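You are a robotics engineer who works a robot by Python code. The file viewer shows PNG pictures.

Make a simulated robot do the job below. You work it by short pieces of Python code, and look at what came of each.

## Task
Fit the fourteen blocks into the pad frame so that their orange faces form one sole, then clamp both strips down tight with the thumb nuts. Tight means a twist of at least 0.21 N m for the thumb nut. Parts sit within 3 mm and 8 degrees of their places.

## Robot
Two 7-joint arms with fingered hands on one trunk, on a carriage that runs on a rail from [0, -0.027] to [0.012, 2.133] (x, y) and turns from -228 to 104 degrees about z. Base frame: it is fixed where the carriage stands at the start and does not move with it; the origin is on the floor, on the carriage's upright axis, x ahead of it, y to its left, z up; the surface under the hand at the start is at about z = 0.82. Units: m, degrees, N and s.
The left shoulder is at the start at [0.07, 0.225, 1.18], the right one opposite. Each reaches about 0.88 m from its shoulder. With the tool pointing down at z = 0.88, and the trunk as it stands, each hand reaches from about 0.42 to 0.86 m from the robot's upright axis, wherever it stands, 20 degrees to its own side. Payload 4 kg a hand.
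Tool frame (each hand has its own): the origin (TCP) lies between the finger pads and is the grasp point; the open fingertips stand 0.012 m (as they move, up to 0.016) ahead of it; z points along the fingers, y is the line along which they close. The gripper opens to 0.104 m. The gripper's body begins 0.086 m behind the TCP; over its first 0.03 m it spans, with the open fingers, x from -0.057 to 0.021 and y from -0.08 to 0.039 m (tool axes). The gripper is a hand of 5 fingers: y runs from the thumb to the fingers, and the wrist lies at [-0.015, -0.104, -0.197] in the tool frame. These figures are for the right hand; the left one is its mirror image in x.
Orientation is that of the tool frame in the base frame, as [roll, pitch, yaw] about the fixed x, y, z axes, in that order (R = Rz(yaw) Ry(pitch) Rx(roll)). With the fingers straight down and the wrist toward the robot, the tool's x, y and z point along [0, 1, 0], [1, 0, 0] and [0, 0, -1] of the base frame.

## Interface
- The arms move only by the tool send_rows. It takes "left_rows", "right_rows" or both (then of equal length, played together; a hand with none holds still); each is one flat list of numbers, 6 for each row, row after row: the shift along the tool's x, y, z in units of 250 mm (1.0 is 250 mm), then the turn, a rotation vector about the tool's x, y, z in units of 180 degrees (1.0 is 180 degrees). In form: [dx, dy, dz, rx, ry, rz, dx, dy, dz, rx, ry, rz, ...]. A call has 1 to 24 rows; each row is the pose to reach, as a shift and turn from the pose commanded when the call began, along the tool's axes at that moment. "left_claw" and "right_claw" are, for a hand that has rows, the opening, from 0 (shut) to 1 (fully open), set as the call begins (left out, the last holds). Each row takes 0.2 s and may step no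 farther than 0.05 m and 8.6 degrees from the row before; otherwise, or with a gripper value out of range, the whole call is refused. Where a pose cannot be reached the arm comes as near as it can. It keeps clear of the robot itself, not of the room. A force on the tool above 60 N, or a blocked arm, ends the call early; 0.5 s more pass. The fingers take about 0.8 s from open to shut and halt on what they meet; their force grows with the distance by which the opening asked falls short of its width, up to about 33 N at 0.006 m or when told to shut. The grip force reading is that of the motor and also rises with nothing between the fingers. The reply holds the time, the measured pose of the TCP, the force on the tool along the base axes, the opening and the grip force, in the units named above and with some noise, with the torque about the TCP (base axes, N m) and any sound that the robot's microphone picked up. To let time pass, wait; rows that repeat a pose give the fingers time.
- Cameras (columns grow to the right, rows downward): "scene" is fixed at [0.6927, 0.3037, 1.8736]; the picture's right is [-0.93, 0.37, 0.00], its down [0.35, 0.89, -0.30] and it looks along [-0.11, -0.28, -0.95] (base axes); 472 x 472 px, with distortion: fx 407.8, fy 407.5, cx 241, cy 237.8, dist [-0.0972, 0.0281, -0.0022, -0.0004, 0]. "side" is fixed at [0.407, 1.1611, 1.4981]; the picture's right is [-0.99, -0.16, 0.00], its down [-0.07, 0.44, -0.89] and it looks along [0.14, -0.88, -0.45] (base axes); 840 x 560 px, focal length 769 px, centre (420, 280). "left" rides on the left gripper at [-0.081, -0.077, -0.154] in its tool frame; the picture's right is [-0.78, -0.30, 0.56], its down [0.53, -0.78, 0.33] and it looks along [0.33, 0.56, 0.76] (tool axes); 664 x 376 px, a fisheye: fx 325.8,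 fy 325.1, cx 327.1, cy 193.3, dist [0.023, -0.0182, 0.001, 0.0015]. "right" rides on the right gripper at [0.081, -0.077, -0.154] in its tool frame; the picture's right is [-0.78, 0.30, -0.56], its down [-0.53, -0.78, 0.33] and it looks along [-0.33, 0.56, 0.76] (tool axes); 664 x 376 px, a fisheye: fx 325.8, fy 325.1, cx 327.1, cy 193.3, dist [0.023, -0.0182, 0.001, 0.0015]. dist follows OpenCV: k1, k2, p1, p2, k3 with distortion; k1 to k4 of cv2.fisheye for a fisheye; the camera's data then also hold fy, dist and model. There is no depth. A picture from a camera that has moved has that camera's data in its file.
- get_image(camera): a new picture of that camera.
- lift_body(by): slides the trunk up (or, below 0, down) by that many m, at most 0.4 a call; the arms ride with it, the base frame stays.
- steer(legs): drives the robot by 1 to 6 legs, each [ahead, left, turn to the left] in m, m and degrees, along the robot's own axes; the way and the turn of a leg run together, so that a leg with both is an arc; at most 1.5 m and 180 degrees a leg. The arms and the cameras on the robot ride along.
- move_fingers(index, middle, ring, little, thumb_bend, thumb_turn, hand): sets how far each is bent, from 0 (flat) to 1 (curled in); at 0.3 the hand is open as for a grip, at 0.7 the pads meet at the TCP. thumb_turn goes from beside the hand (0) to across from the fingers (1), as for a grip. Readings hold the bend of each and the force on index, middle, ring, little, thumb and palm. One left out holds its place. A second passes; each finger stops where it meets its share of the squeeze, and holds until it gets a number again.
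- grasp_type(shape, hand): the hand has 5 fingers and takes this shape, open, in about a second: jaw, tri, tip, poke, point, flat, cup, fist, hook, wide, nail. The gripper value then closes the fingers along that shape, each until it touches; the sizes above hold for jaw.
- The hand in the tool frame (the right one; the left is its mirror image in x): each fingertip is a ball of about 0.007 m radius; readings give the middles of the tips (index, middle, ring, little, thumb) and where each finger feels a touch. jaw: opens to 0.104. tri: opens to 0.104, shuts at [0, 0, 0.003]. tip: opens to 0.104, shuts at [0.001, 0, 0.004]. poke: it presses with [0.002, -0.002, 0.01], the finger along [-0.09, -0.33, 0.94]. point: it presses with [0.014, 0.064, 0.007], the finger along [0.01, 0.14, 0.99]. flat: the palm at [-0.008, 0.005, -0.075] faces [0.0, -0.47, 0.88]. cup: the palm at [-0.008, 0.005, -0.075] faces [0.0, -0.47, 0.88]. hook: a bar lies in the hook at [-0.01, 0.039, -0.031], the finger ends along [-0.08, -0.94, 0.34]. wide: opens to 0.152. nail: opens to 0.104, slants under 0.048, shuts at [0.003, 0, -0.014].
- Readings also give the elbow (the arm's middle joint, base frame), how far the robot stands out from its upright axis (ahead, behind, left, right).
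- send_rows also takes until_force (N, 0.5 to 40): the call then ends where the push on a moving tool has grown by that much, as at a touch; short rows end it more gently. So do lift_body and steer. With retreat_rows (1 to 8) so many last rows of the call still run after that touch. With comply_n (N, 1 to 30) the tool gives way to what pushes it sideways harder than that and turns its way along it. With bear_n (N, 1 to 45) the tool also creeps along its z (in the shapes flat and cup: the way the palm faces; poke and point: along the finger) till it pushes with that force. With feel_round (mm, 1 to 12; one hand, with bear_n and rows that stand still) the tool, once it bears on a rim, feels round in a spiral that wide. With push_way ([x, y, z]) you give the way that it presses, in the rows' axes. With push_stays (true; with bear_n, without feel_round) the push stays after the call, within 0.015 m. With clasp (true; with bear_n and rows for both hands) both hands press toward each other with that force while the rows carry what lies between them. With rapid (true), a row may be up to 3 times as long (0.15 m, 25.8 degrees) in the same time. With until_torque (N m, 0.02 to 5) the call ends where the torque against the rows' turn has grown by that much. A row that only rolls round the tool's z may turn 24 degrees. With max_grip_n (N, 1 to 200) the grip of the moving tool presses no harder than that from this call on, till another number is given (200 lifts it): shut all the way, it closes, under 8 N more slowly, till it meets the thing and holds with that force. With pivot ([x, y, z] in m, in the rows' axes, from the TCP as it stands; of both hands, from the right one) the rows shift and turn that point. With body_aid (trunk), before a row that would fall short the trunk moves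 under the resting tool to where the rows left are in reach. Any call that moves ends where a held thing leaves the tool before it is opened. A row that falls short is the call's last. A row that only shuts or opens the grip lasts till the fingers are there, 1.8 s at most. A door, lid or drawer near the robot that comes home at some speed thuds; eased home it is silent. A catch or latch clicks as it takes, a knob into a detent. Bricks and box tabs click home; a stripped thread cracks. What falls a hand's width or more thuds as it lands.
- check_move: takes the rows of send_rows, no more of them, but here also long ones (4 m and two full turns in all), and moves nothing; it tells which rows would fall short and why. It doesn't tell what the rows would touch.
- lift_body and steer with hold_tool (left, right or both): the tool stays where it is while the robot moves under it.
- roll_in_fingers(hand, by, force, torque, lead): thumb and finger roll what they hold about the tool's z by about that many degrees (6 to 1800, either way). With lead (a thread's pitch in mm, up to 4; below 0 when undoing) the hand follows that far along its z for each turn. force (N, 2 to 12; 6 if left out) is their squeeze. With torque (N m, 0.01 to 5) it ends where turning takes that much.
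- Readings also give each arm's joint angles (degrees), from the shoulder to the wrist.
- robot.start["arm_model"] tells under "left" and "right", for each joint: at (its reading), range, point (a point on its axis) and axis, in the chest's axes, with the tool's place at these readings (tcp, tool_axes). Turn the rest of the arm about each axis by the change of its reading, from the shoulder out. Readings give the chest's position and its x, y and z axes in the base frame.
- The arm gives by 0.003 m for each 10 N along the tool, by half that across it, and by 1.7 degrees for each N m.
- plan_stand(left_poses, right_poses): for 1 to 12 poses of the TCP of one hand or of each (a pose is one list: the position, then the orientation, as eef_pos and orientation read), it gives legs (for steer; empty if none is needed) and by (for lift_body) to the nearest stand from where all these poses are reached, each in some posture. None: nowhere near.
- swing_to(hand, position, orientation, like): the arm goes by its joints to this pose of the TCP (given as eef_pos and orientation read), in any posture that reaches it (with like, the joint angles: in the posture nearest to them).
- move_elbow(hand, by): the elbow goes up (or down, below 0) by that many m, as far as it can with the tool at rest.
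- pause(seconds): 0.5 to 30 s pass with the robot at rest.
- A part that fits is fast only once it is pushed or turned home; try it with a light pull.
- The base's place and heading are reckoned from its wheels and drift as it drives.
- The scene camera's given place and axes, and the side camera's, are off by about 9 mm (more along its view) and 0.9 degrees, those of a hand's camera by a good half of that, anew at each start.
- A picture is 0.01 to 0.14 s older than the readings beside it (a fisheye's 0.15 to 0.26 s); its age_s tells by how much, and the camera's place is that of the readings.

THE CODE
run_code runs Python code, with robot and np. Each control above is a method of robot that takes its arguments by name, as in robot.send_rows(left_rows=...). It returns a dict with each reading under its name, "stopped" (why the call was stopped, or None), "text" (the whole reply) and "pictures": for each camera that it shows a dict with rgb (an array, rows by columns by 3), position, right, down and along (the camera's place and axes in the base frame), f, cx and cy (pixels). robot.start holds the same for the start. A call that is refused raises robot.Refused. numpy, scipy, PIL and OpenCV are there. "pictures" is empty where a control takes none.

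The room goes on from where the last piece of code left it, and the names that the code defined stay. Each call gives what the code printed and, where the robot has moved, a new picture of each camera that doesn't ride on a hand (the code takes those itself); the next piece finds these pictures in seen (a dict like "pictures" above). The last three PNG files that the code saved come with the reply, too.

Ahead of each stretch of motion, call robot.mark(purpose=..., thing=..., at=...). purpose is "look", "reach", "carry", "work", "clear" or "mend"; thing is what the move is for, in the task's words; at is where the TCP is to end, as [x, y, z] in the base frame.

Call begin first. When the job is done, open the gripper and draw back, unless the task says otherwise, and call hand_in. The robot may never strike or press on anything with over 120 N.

Request:
begin()

```text
The code runs in /workdir/runs/start0.
clock: 0.0
left_eef_pos: [0.5678, 0.1376, 1.1459]
left_orientation: [-180.0, 0.1, 90.0]
left_contact_force: [0.1, 0.5, -0.3]
left_moment: [-0.01, 0.04, -0.01]
left_finger_gap: 0.1034
left_grasp_force: 0.1
left_shape: jaw
left_bend: [0.3, 0.3, 0.3, 0.3, 0.3, 0.97]
left_finger forces: [0.0, 0.0, 0.0, 0.1, 0.1, 0.0]
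left_fingertips: [[-0.0059, 0.0582, 0.0038], [0.0112, 0.0584, 0.0037], [0.0281, 0.0597, 0.0], [0.0425, 0.0564, -0.0192], [-0.0002, -0.0585, 0.0024]]
left_joint angles: [95.9, 38.5, -68.7, 105.5, 67.1, -96.9, 61.1]
left_elbow: [0.3455, 0.4237, 1.2178]
right_eef_pos: [0.5376, -0.3172, 1.1151]
right_orientation: [180.0, 0.1, 90.0]
right_contact_force: [-0.1, -0.1, -0.2]
right_moment: [0.0, 0.01, -0.01]
right_finger_gap: 0.1036
right_grasp_force: 0.0
right_shape: jaw
right_bend: [0.3, 0.3, 0.3, 0.3, 0.3, 0.97]
right_finger forces: [0.0, 0.0, 0.0, 0.0, 0.1, 0.0]
right_fingertips: [[0.0058, 0.0578, 0.0029], [-0.011, 0.0593, 0.0034], [-0.0277, 0.0584, -0.0003], [-0.043, 0.0568, -0.0192], [0.0003, -0.0588, 0.0022]]
right_joint angles: [71.8, 62.0, -42.4, 112.2, -112.6, 94.7, -141.0]
right_elbow: [0.2386, -0.5208, 1.1403]
trunk travel left (down, up): [-0.675, 0.265]
robot x, y, heading: [-0.0058, 0.0018, -0.1]
stands out: [0.643, 0.228, 2.353, 0.598]
chest position: [-0.0008, 0.0017, 1.1791]
chest axes: [[1.0, 0.0, 0.0], [0.0, 1.0, 0.0], [0.0, 0.0, 1.0]]
at 0 s; pictures: scene, side
```

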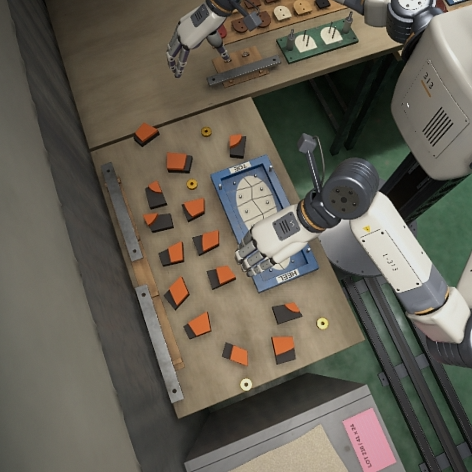

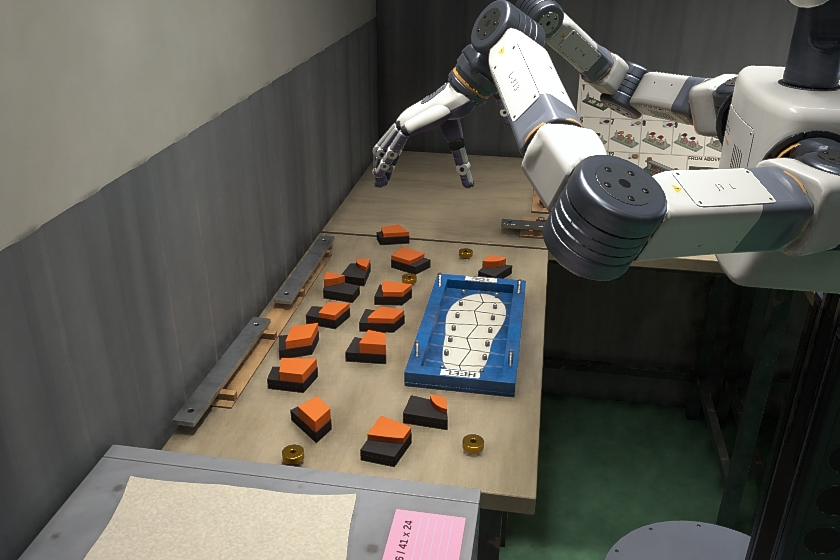

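```python
import cv2, json, os
from PIL import Image
print(robot.start.keys())
print(robot.start['arm_model'])
P={}
for c in ['scene','side','left','right']:
    r=robot.get_image(camera=c)
    p=r['pictures'][c]; P[c]=p
    print(c,{k:v for k,v in p.items() if k!='rgb'})
    Image.fromarray(p['rgb']).save(f'{c}0.png')
def up(img,box,s,name):
    x0,y0,x1,y1=box
    im=cv2.resize(img[y0:y1,x0:x1],None,fx=s,fy=s,interpolation=cv2.INTER_CUBIC)
    Image.fromarray(im).save(name)
up(P['scene']['rgb'],(80,90,380,430),4,'a.png')
up(P['left']['rgb'],(0,0,664,376),2,'b.png')
up(P['right']['rgb'],(0,0,664,376),2,'c.png')
print(os.getcwd())
```

```text
dict_keys(['stopped', 'text', 'clock', 'left_eef_pos', 'left_orientation', 'left_contact_force', 'left_moment', 'left_finger_gap', 'left_grasp_force', 'left_shape', 'left_bend', 'left_finger forces', 'left_fingertips', 'left_joint angles', 'left_elbow', 'right_eef_pos', 'right_orientation', 'right_contact_force', 'right_moment', 'right_finger_gap', 'right_grasp_force', 'right_shape', 'right_bend', 'right_finger forces', 'right_fingertips', 'right_joint angles', 'right_elbow', 'trunk travel left (down, up)', 'robot x, y, heading', 'stands out', 'chest position', 'chest axes', 'pictures', 'arm_model'])
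{'left': {'at': [95.91, 38.53, -68.65, 105.53, 67.12, -96.88, 61.06], 'range': [[-66.0, 170.0], [-23.0, 147.0], [-147.0, 147.0], [2.0, 144.0], [-164.0, 164.0], [-115.0, 115.0], [-172.0, 172.0]], 'point': [[0.07, 0.155, 0.0], [0.07, 0.225, 0.0], [0.1493, 0.2885, 0.0082], [0.3453, 0.4222, 0.0358], [0.3951, 0.3414, 0.079], [0.4629, 0.1523, 0.1628], [0.496, 0.1523, 0.1189]], 'axis': [[0.0, -1.0, 0.0], [-0.1029, 0.0, 0.9947], [-0.7781, -0.6229, -0.0805], [0.3215, -0.2848, -0.9031], [-0.3116, 0.8688, -0.3849], [-0.6989, -0.4839, -0.5267], [-0.6019, 0.0, 0.7986]], 'slides': [False, False, False, False, False, False, False], 'tcp': [0.5674, 0.1373, -0.0344], 'tool_axes': [[0.0, 1.0, 0.0], [1.0, 0.0, 0.0], [0.0, 0.0, -1.0]]}, 'right': {'at': [71.76, 62.0, -42.39, 112.19, -112.57, 94.74, -141.05], 'range': [[-66.0, 170.0], [-23.0, 147.0], [-147.0, 147.0], [2.0, 144.0], [-164.0, 164.0], [-115.0, 115.0], [-172.0, 172.0]], 'point': [[0.07, -0.155, 0.0], [0.07, -0.225, 0.0], [0.1154, -0.3151, -0.015], [0.2375, -0.5189, -0.0396], [0.31, -0.4687, 0.016], [0.4339, -0.3324, 0.1319], [0.467, -0.3323, 0.088]], 'axis': [[0.0, -1.0, 0.0], [-0.3129, 0.0, -0.9498], [0.4458, -0.883, -0.1469], [-0.4084, -0.3467, 0.8444], [0.5691, 0.6265, 0.5325], [-0.5023, 0.7776, -0.3781], [0.6017, 0.0003, -0.7987]], 'slides': [False, False, False, False, False, False, False], 'tcp': [0.5383, -0.3173, -0.0653], 'tool_axes': [[-0.0002, 1.0, 0.0002], [1.0, 0.0002, -0.0001], [-0.0001, 0.0002, -1.0]]}}
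scene {'position': array([0.6927, 0.3037, 1.8736]), 'right': array([-0.9282,  0.372 ,  0.    ]), 'down': array([ 0.355 ,  0.8859, -0.2987]), 'along': array([-0.1111, -0.2773, -0.9543]), 'f': 407.8, 'cx': 241.0, 'cy': 237.8, 'fy': 407.5, 'dist': array([-0.0972,  0.0281, -0.0022, -0.0004,  0.    ]), 'model': 'radial', 'age_s': 0.021}
side {'position': array([0.407 , 1.1611, 1.4981]), 'right': array([-0.9873, -0.1586,  0.    ]), 'down': array([-0.0709,  0.4411, -0.8946]), 'along': array([ 0.1419, -0.8833, -0.4468]), 'f': 769.3, 'cx': 420.0, 'cy': 280.0, 'age_s': 0.023}
left {'position': array([0.4898, 0.0566, 1.2988]), 'right': array([-0.2966, -0.7762, -0.5562]), 'down': array([-0.777 ,  0.5348, -0.3321]), 'along': array([ 0.5553,  0.3338, -0.7618]), 'f': 325.8, 'cx': 327.1, 'cy': 193.3, 'fy': 325.1, 'dist': array([ 0.023 , -0.0182,  0.001 ,  0.0015]), 'model': 'fisheye', 'age_s': 0.203}
right {'position': array([ 0.4631, -0.2335,  1.2703]), 'right': array([ 0.2971, -0.7759,  0.5564]), 'down': array([-0.7761, -0.5357, -0.3327]), 'along': array([ 0.5563, -0.333 , -0.7614]), 'f': 325.8, 'cx': 327.1, 'cy': 193.3, 'fy': 325.1, 'dist': array([ 0.023 , -0.0182,  0.001 ,  0.0015]), 'model': 'fisheye', 'age_s': 0.213}
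/workdir/runs/start0
at 0 s; pictures: a.png, b.png, c.png
```

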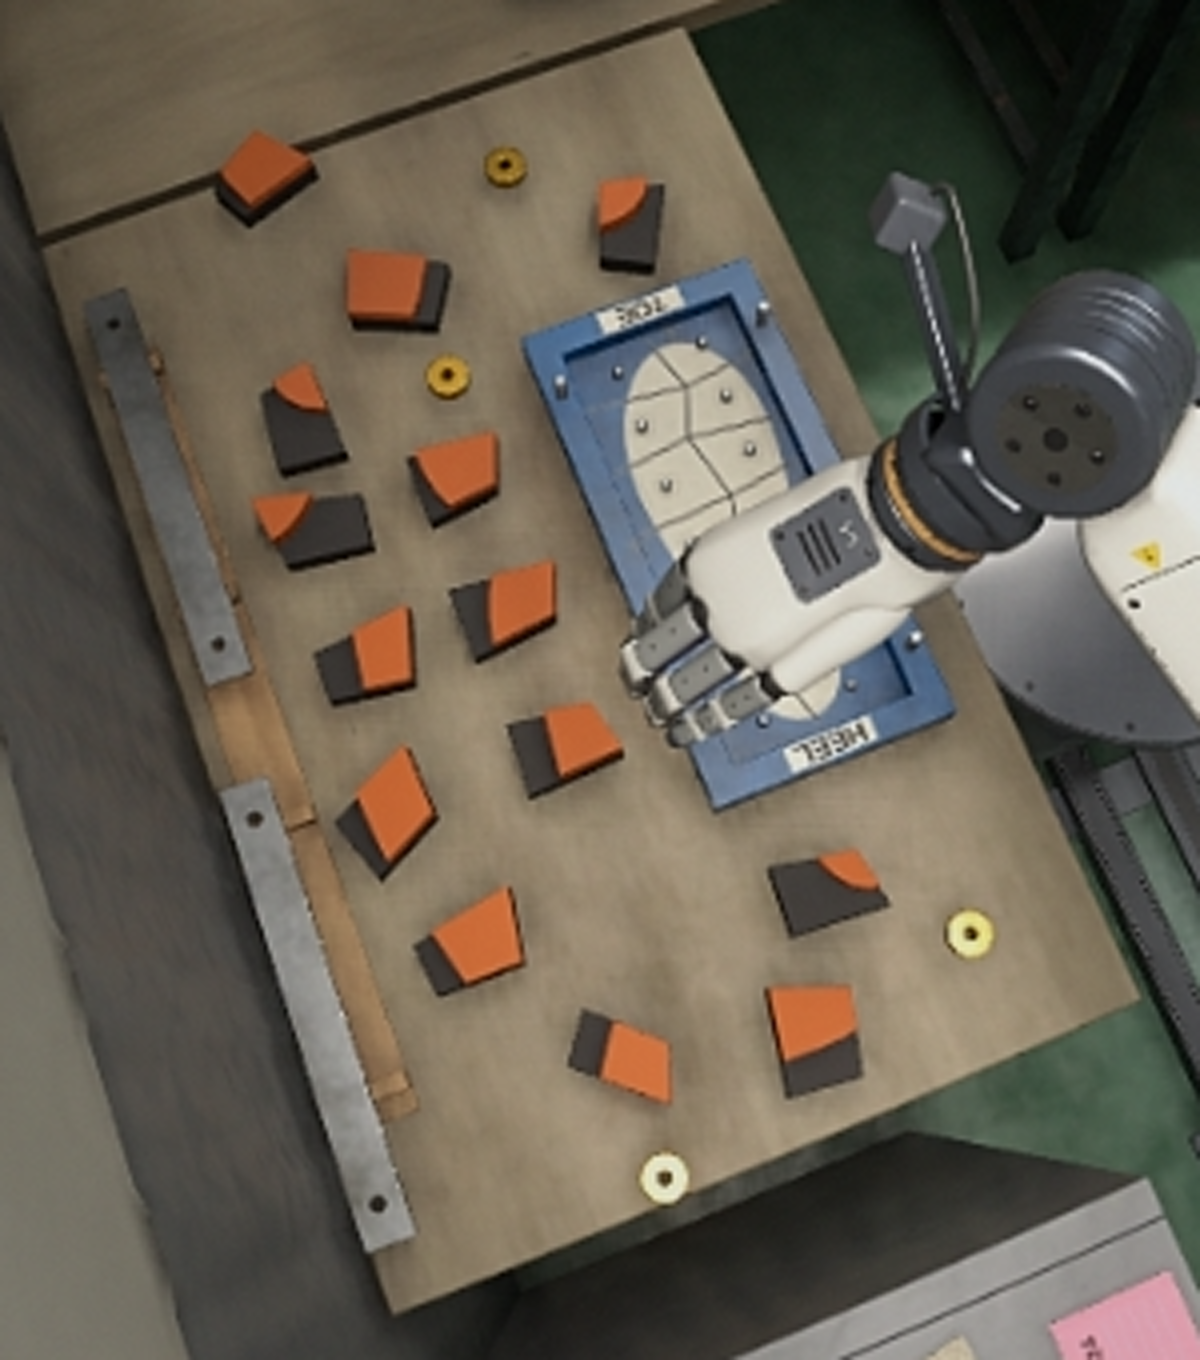

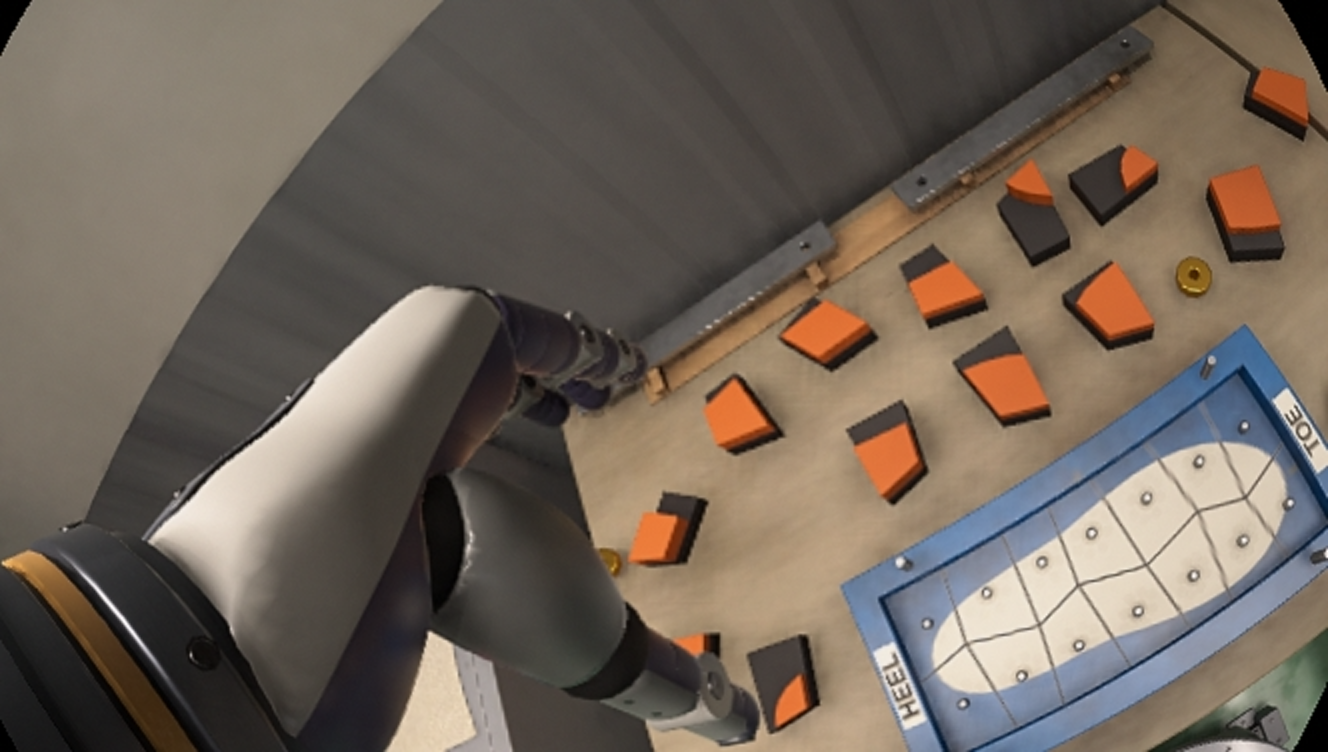

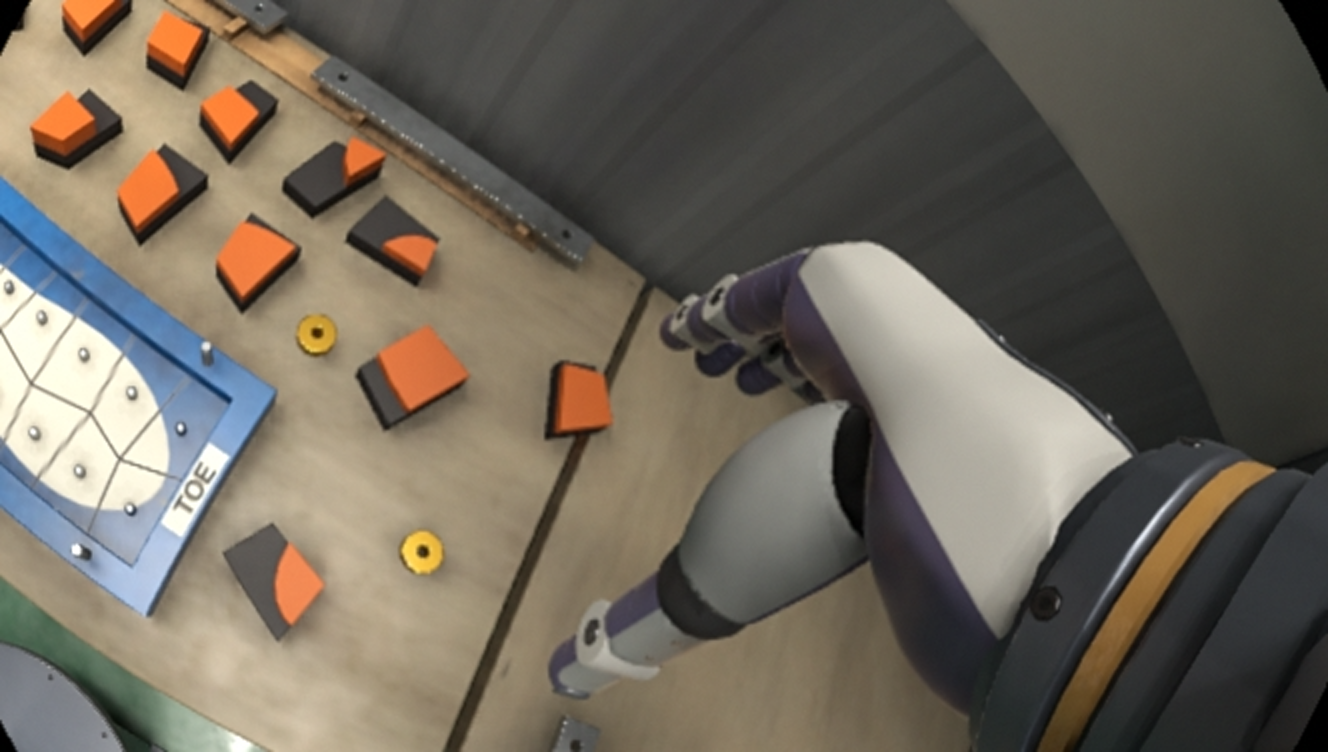

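```python
def avg(c,n=12):
    acc=[]
    for i in range(n):
        r=robot.get_image(camera=c); p=r['pictures'][c]; acc.append(p['rgb'].astype(np.float32))
    p=dict(p); p['rgb']=np.clip(np.mean(acc,0)+.5,0,255).astype(np.uint8); p['clock']=r.get('clock')
    return p
for c in ['scene','side','left','right']:
    P[c]=avg(c,6)
print(P['side']['clock'])
up(P['side']['rgb'],(380,240,560,410),7,'a.png')
up(P['side']['rgb'],(160,210,440,480),5,'b.png')
up(P['side']['rgb'],(490,60,760,260),5,'c.png')
```

```text
None
at 0 s; pictures: a.png, b.png, c.png
```

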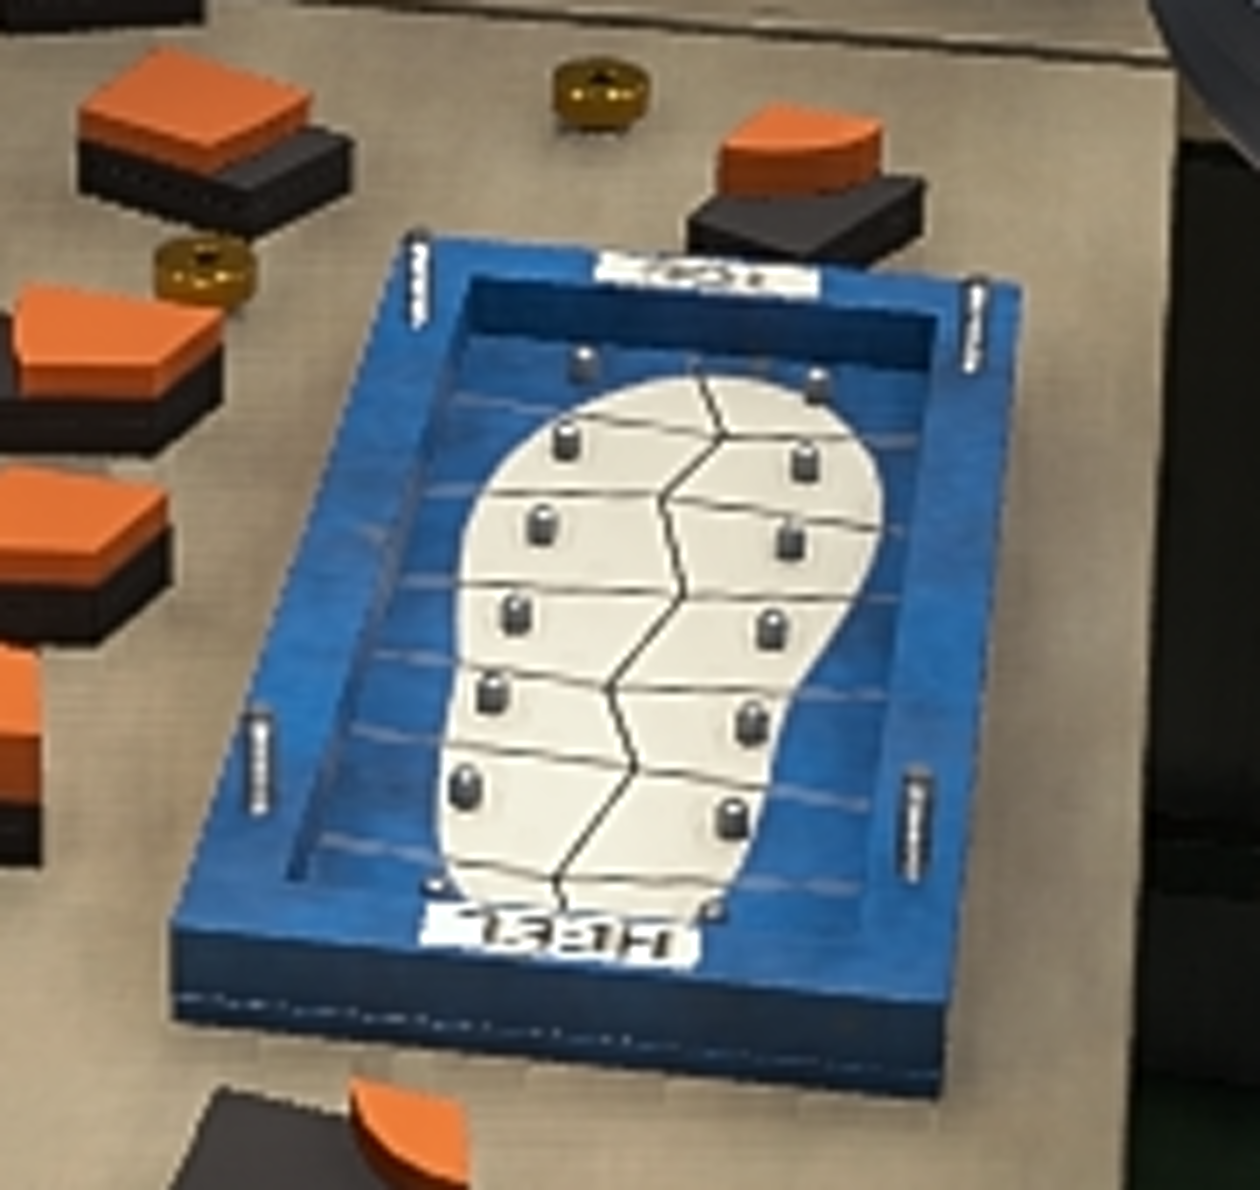

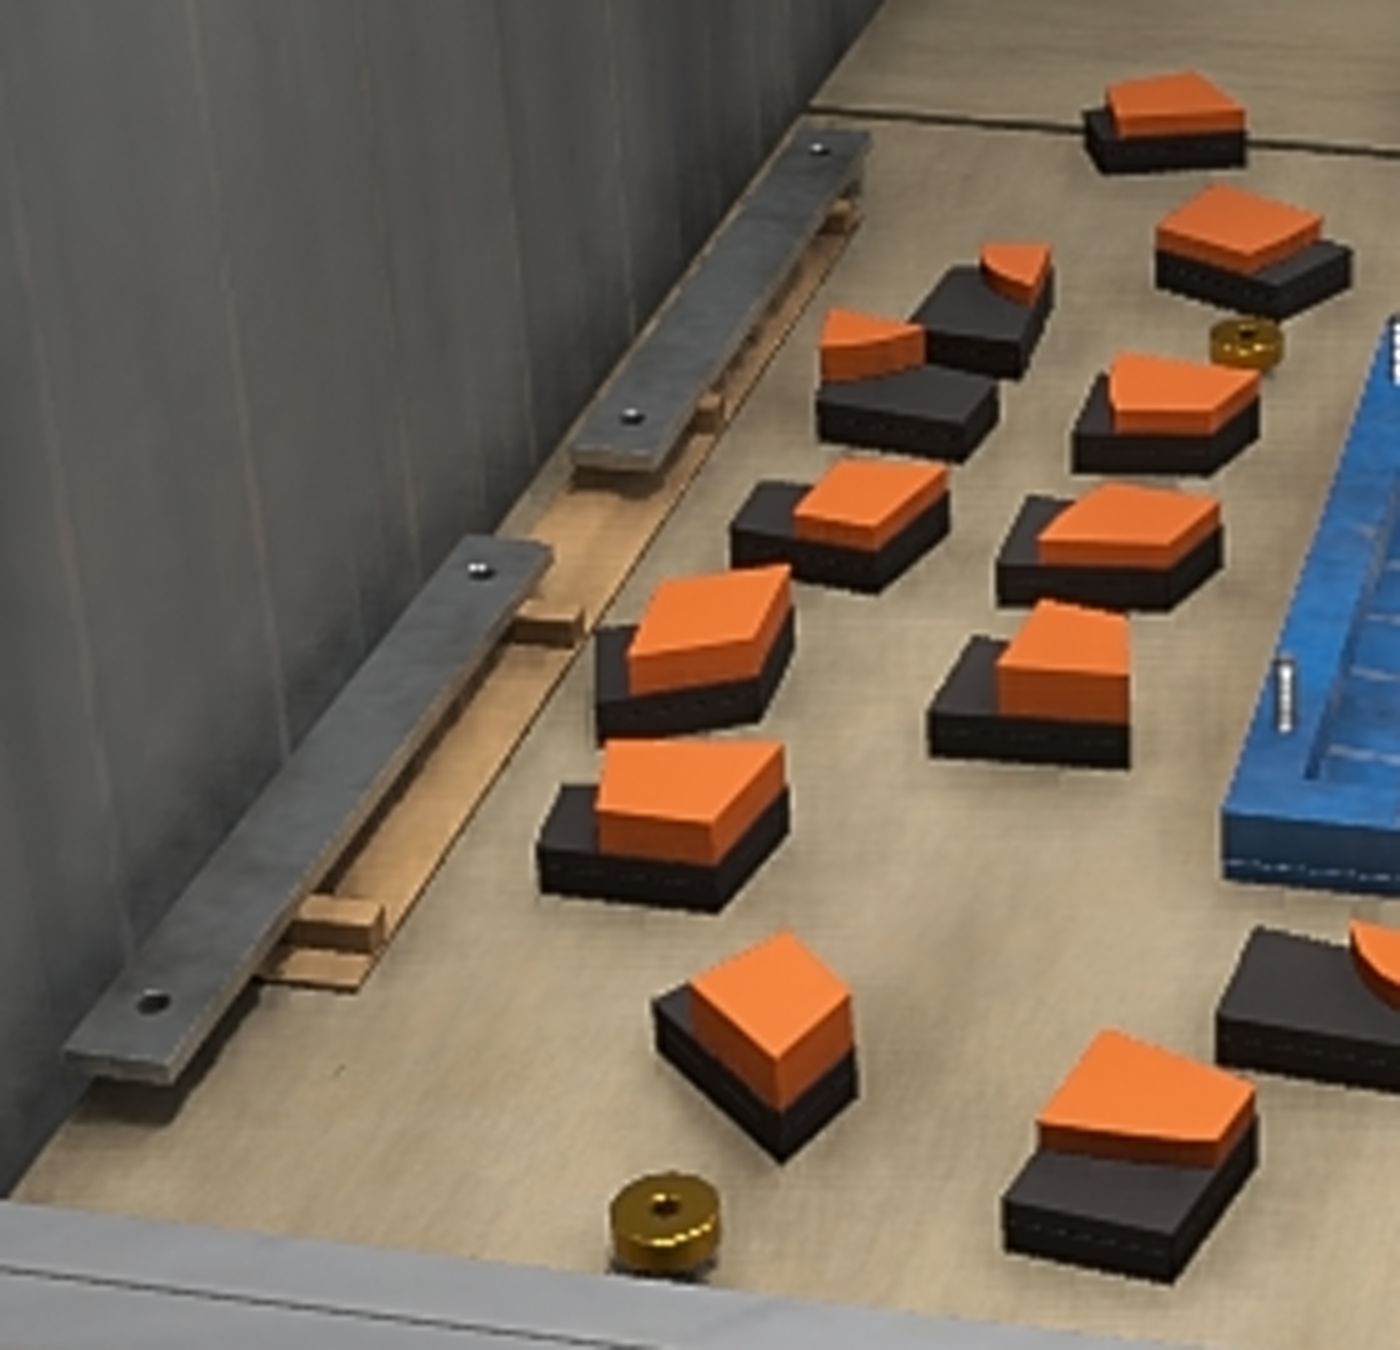

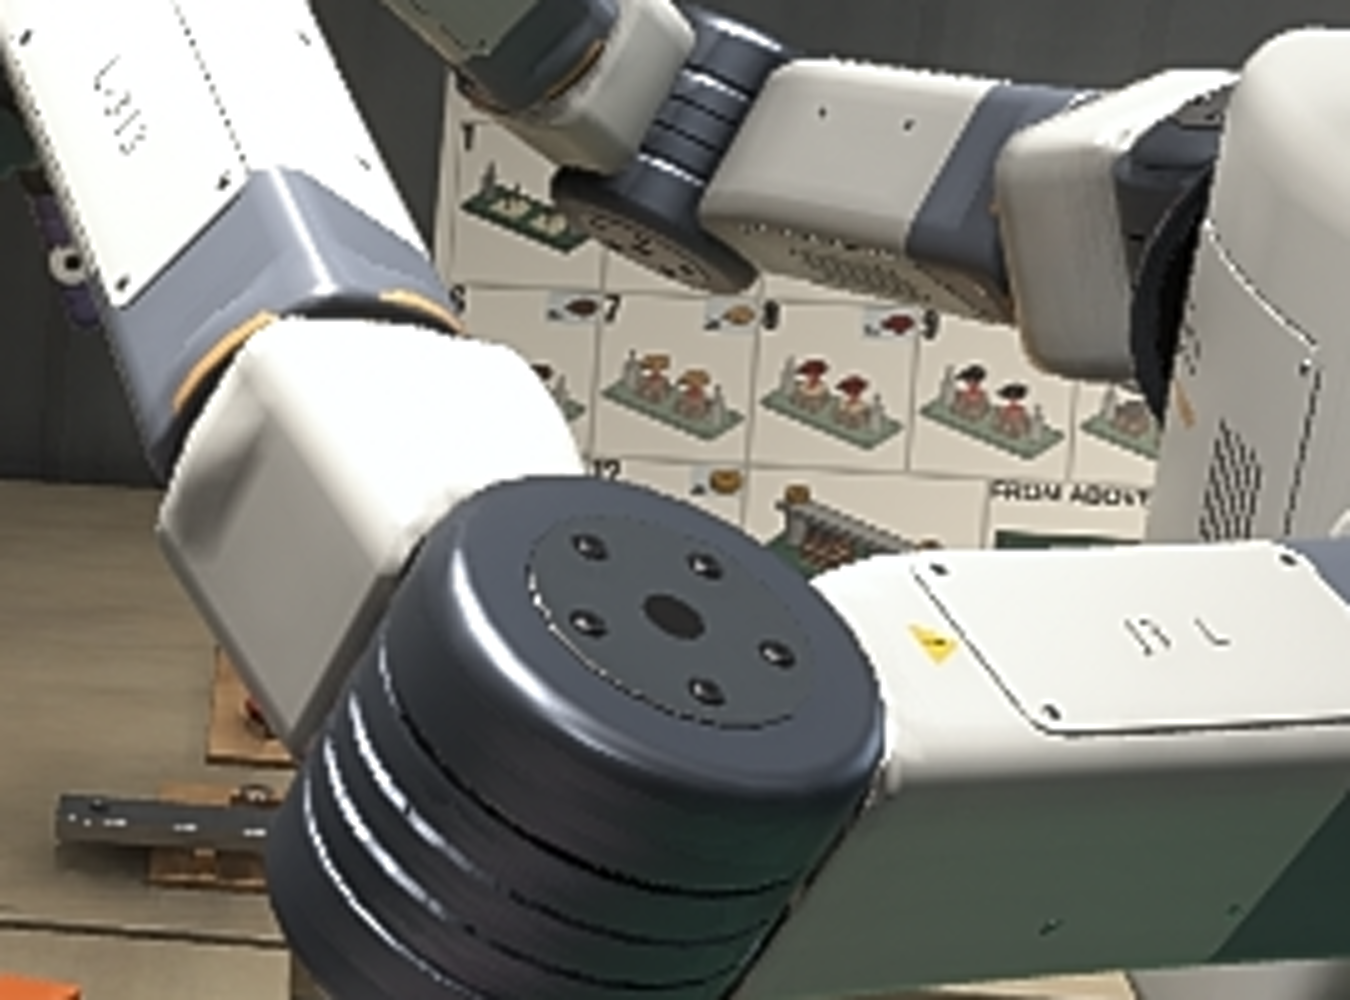

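```python
lib = r'''
import numpy as np, cv2
from PIL import Image
from scipy.spatial.transform import Rotation as Rot
from scipy.optimize import least_squares
from scipy import ndimage as ndi
class Cam:
    def __init__(s,p):
        s.img=p['rgb']; s.pos=np.array(p['position'],float)
        R=np.array([p['right'],p['down'],p['along']],float).T
        U,_,Vt=np.linalg.svd(R); s.R=U@Vt
        s.fx=p['f']; s.fy=p.get('fy',p['f']); s.cx=p['cx']; s.cy=p['cy']
        s.model=p.get('model','pin'); s.d=np.array(p.get('dist',[0]*5),float)
    def copy(s):
        import copy; return copy.copy(s)
    def adj(s,v):
        c=s.copy(); c.pos=s.pos+s.R@np.asarray(v[:3]); c.R=s.R@Rot.from_rotvec(v[3:6]).as_matrix(); return c
    def proj(s,X):
        X=np.asarray(X,float); Q=(X-s.pos)@s.R
        x,y,z=Q[...,0],Q[...,1],Q[...,2]
        if s.model=='fisheye':
            r=np.hypot(x,y)+1e-12; th=np.arctan2(r,z); t2=th*th; d=s.d
            td=th*(1+t2*(d[0]+t2*(d[1]+t2*(d[2]+t2*d[3])))); a=x/r*td; b=y/r*td
        else:
            a=x/z; b=y/z
            if s.model=='radial':
                k1,k2,p1,p2,k3=s.d; r2=a*a+b*b; f=1+r2*(k1+r2*(k2+r2*k3))
                a,b=a*f+2*p1*a*b+p2*(r2+2*a*a), b*f+p1*(r2+2*b*b)+2*p2*a*b
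        return np.stack([s.fx*a+s.cx,s.fy*b+s.cy],-1)
    def ray(s,uv):
        uv=np.asarray(uv,float); a=(uv[...,0]-s.cx)/s.fx; b=(uv[...,1]-s.cy)/s.fy
        if s.model=='fisheye':
            td=np.hypot(a,b)+1e-12; th=td.copy(); d=s.d
            for i in range(15):
                t2=th*th; th=td/(1+t2*(d[0]+t2*(d[1]+t2*(d[2]+t2*d[3]))))
            v=np.stack([a/td*np.sin(th),b/td*np.sin(th),np.cos(th)],-1)
        else:
            x,y=a.copy(),b.copy()
            if s.model=='radial':
                k1,k2,p1,p2,k3=s.d
                for i in range(20):
                    r2=x*x+y*y; f=1+r2*(k1+r2*(k2+r2*k3))
                    x,y=(a-2*p1*x*y-p2*(r2+2*x*x))/f,(b-p1*(r2+2*y*y)-2*p2*x*y)/f
            v=np.stack([x,y,np.ones_like(x)],-1); v=v/np.linalg.norm(v,axis=-1,keepdims=True)
        return v@s.R.T
    def back(s,uv,z):
        d=s.ray(uv); t=(z-s.pos[2])/d[...,2]; return s.pos+d*t[...,None]
def ortho(c,box,z,ppm):
    # picture: up = +x, left = +y
    x0,x1,y0,y1=box
    xs=x1-(np.arange(int(round((x1-x0)*ppm)))+.0)/ppm; ys=y1-(np.arange(int(round((y1-y0)*ppm)))+.0)/ppm
    Y,X=np.meshgrid(ys,xs); uv=c.proj(np.stack([X,Y,np.full_like(X,z)],-1)).astype(np.float32)
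    return cv2.remap(c.img,uv[...,0],uv[...,1],cv2.INTER_CUBIC)
def grid(im,box,ppm,step=0.05):
    im=im.copy(); x0,x1,y0,y1=box
    for x in np.arange(np.ceil(x0/step)*step,x1,step):
        v=int(round((x1-x)*ppm)); cv2.line(im,(0,v),(12,v),(0,255,255),1); cv2.putText(im,'%.2f'%x,(14,v+4),0,.4,(0,255,255),1)
    for y in np.arange(np.ceil(y0/step)*step,y1,step):
        u=int(round((y1-y)*ppm)); cv2.line(im,(u,0),(u,12),(0,255,255),1); cv2.putText(im,'%.2f'%y,(u-14,24),0,.4,(0,255,255),1)
    return im
def save(im,n): Image.fromarray(im).save(n)
'''
open('lib.py','w').write(lib); exec(lib)
C0={k:Cam(v) for k,v in P.items()}
box=(0.33,0.90,-0.30,0.50)
save(grid(ortho(C0['scene'],box,0.836,1800),box,1800),'a.png')
save(grid(ortho(C0['left'],box,0.836,1800),box,1800),'b.png')
save(grid(ortho(C0['right'],box,0.836,1800),box,1800),'c.png')
```

```text
at 0 s; pictures: a.png, b.png, c.png
```

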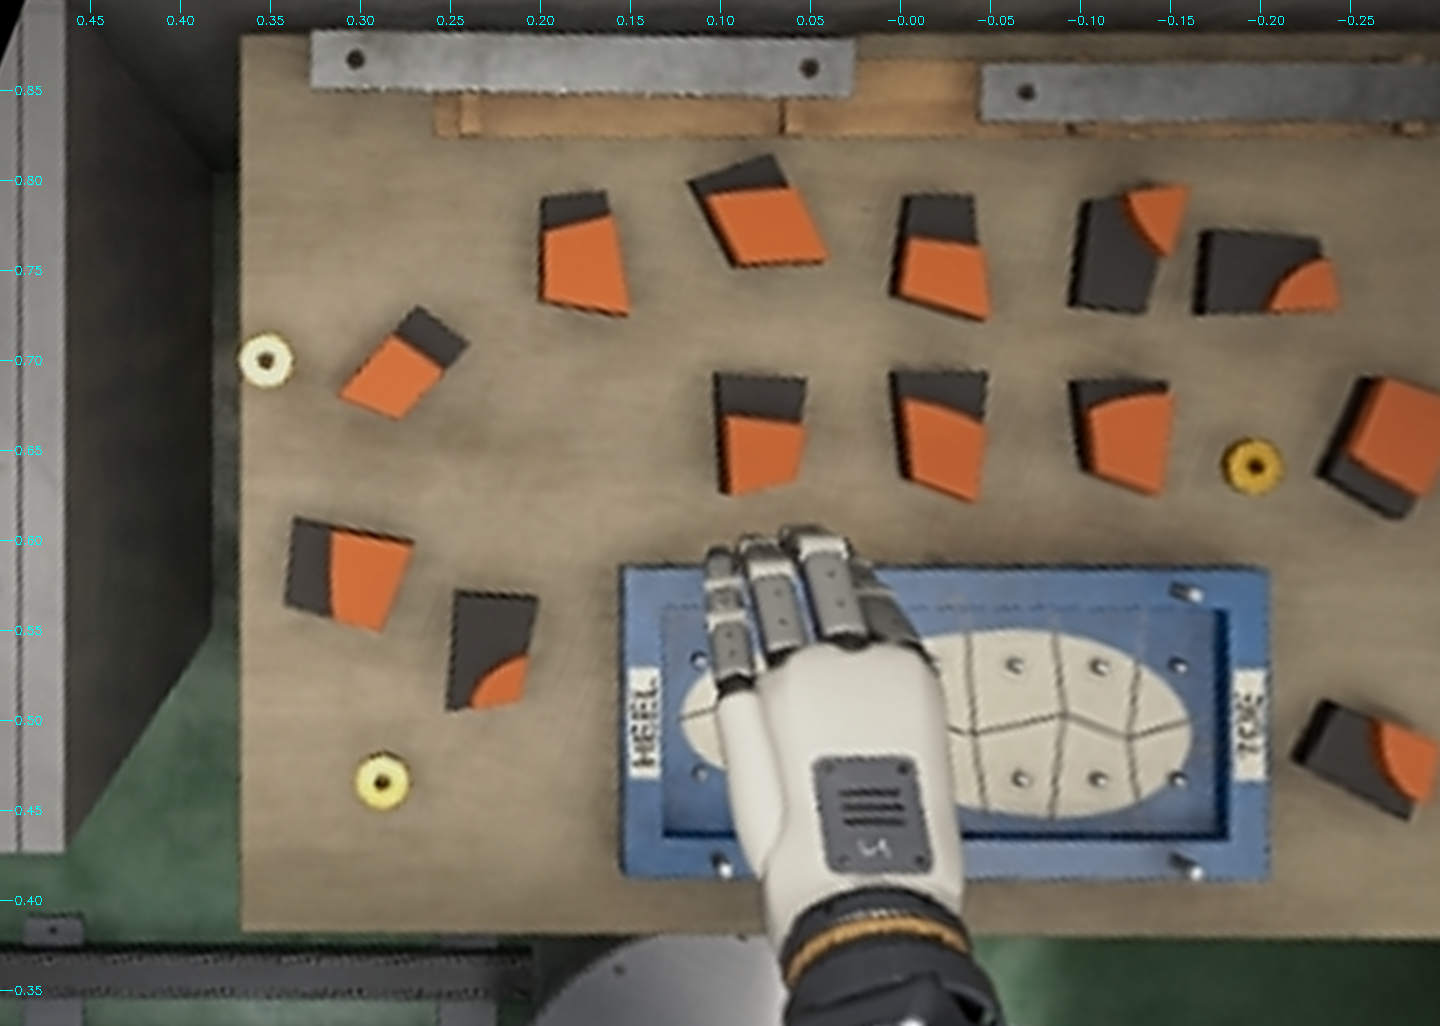

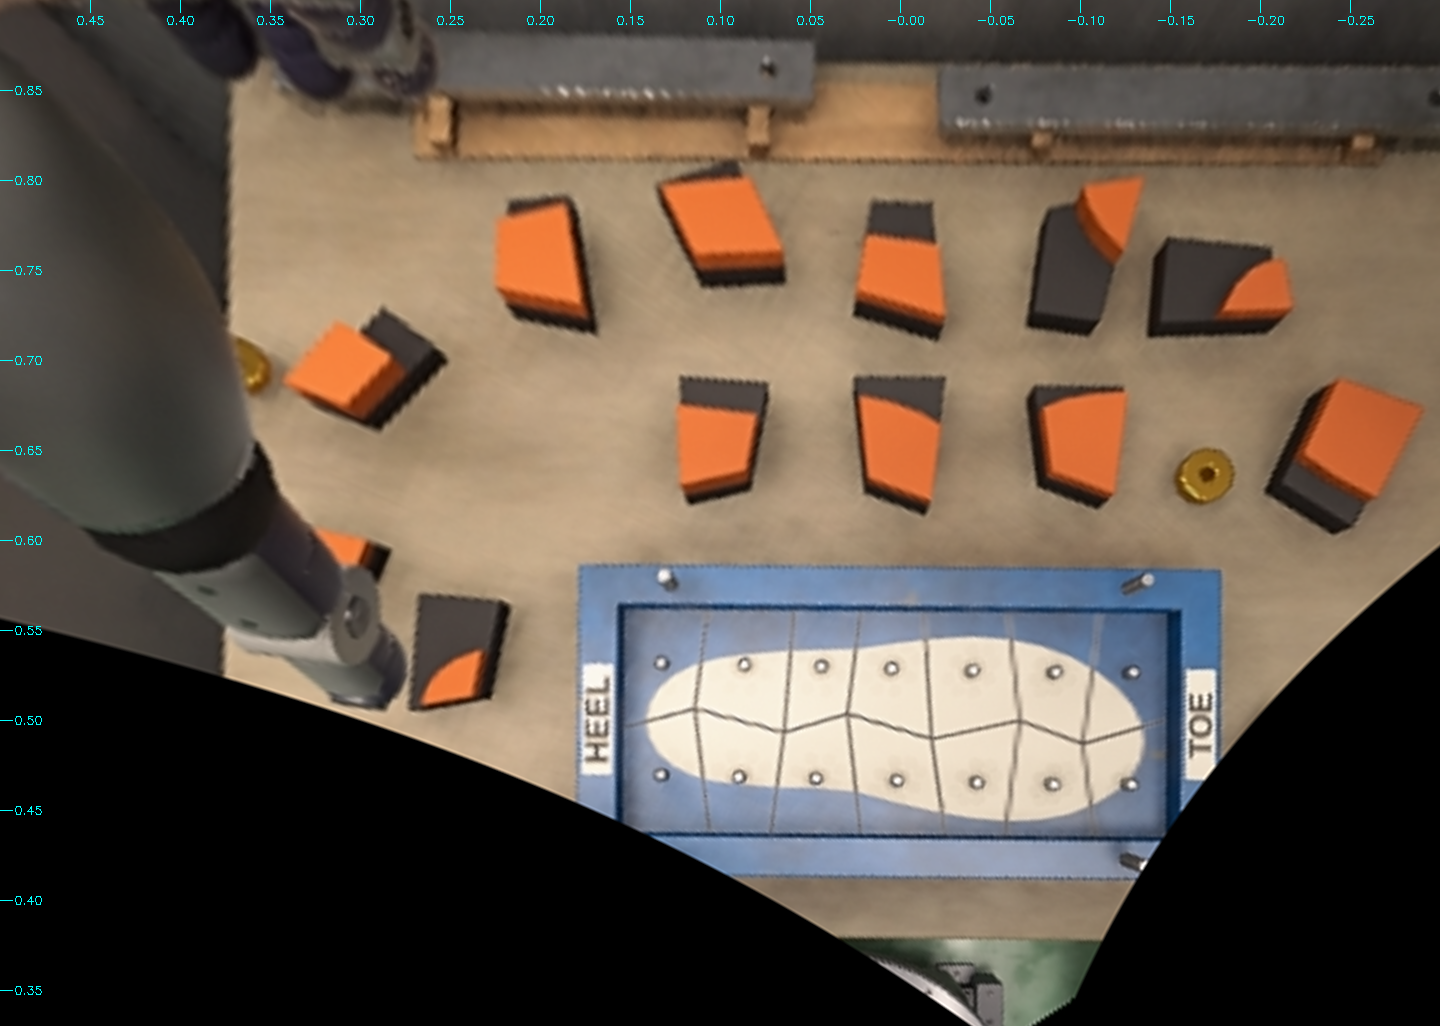

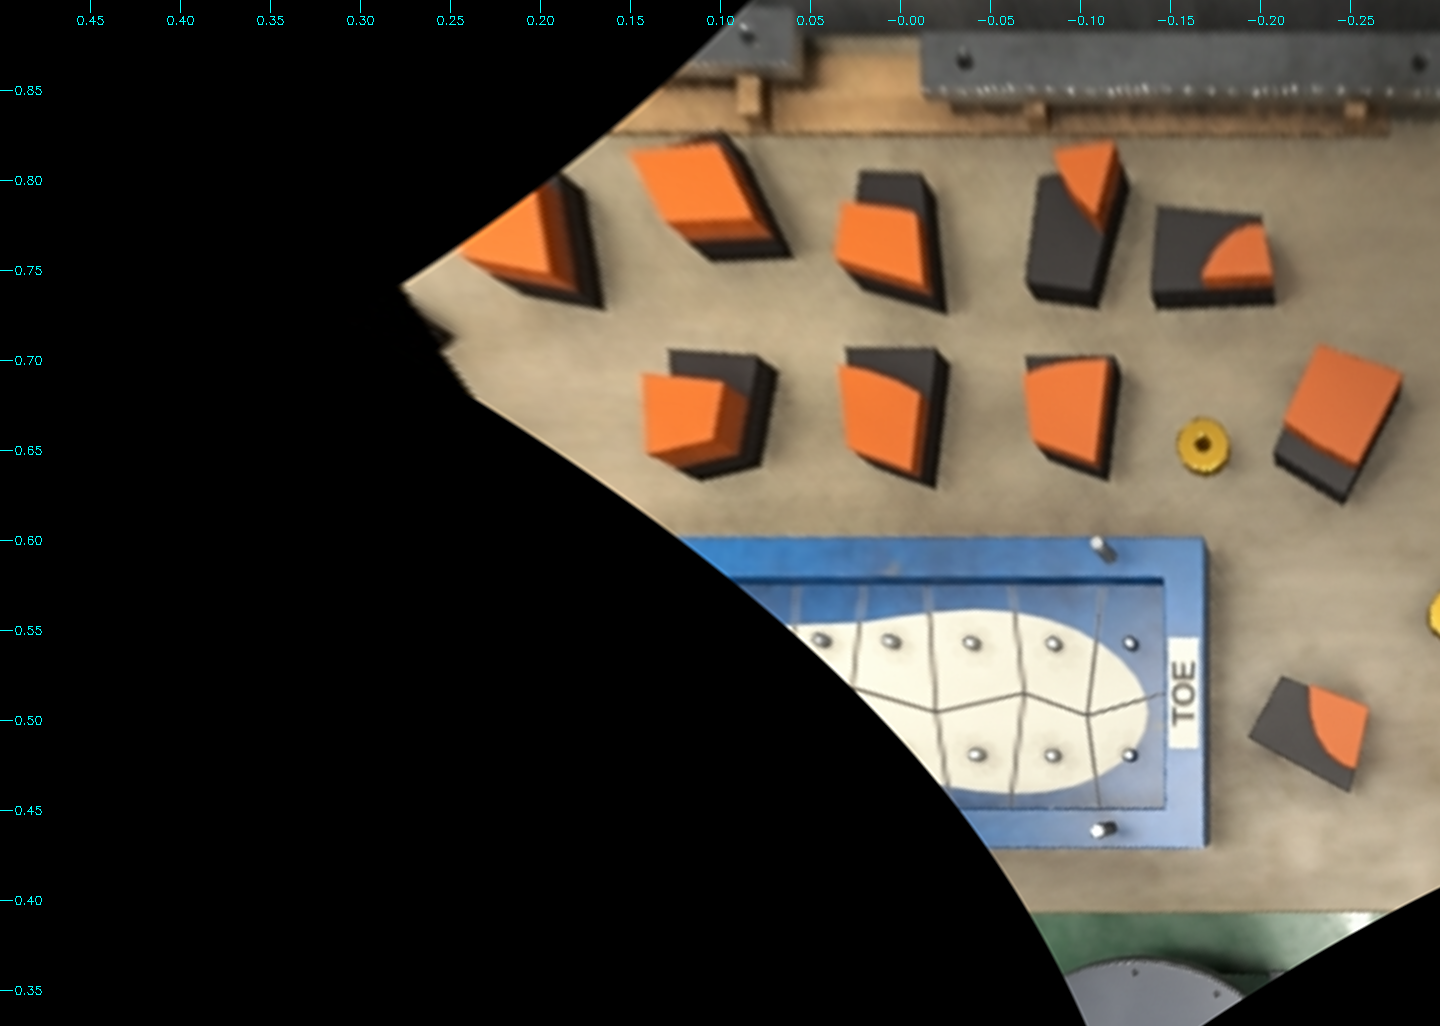

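```python
box=(0.40,0.60,-0.19,0.19)
save(grid(ortho(C0['left'],box,0.828,4000),box,4000,0.02),'a.png')
box=(0.33,0.90,-0.50,0.10)
save(grid(ortho(C0['scene'],box,0.836,2000),box,2000),'b.png')
save(grid(ortho(C0['right'],box,0.836,2000),box,2000),'c.png')
```

```text
at 0 s; pictures: a.png, b.png, c.png
```

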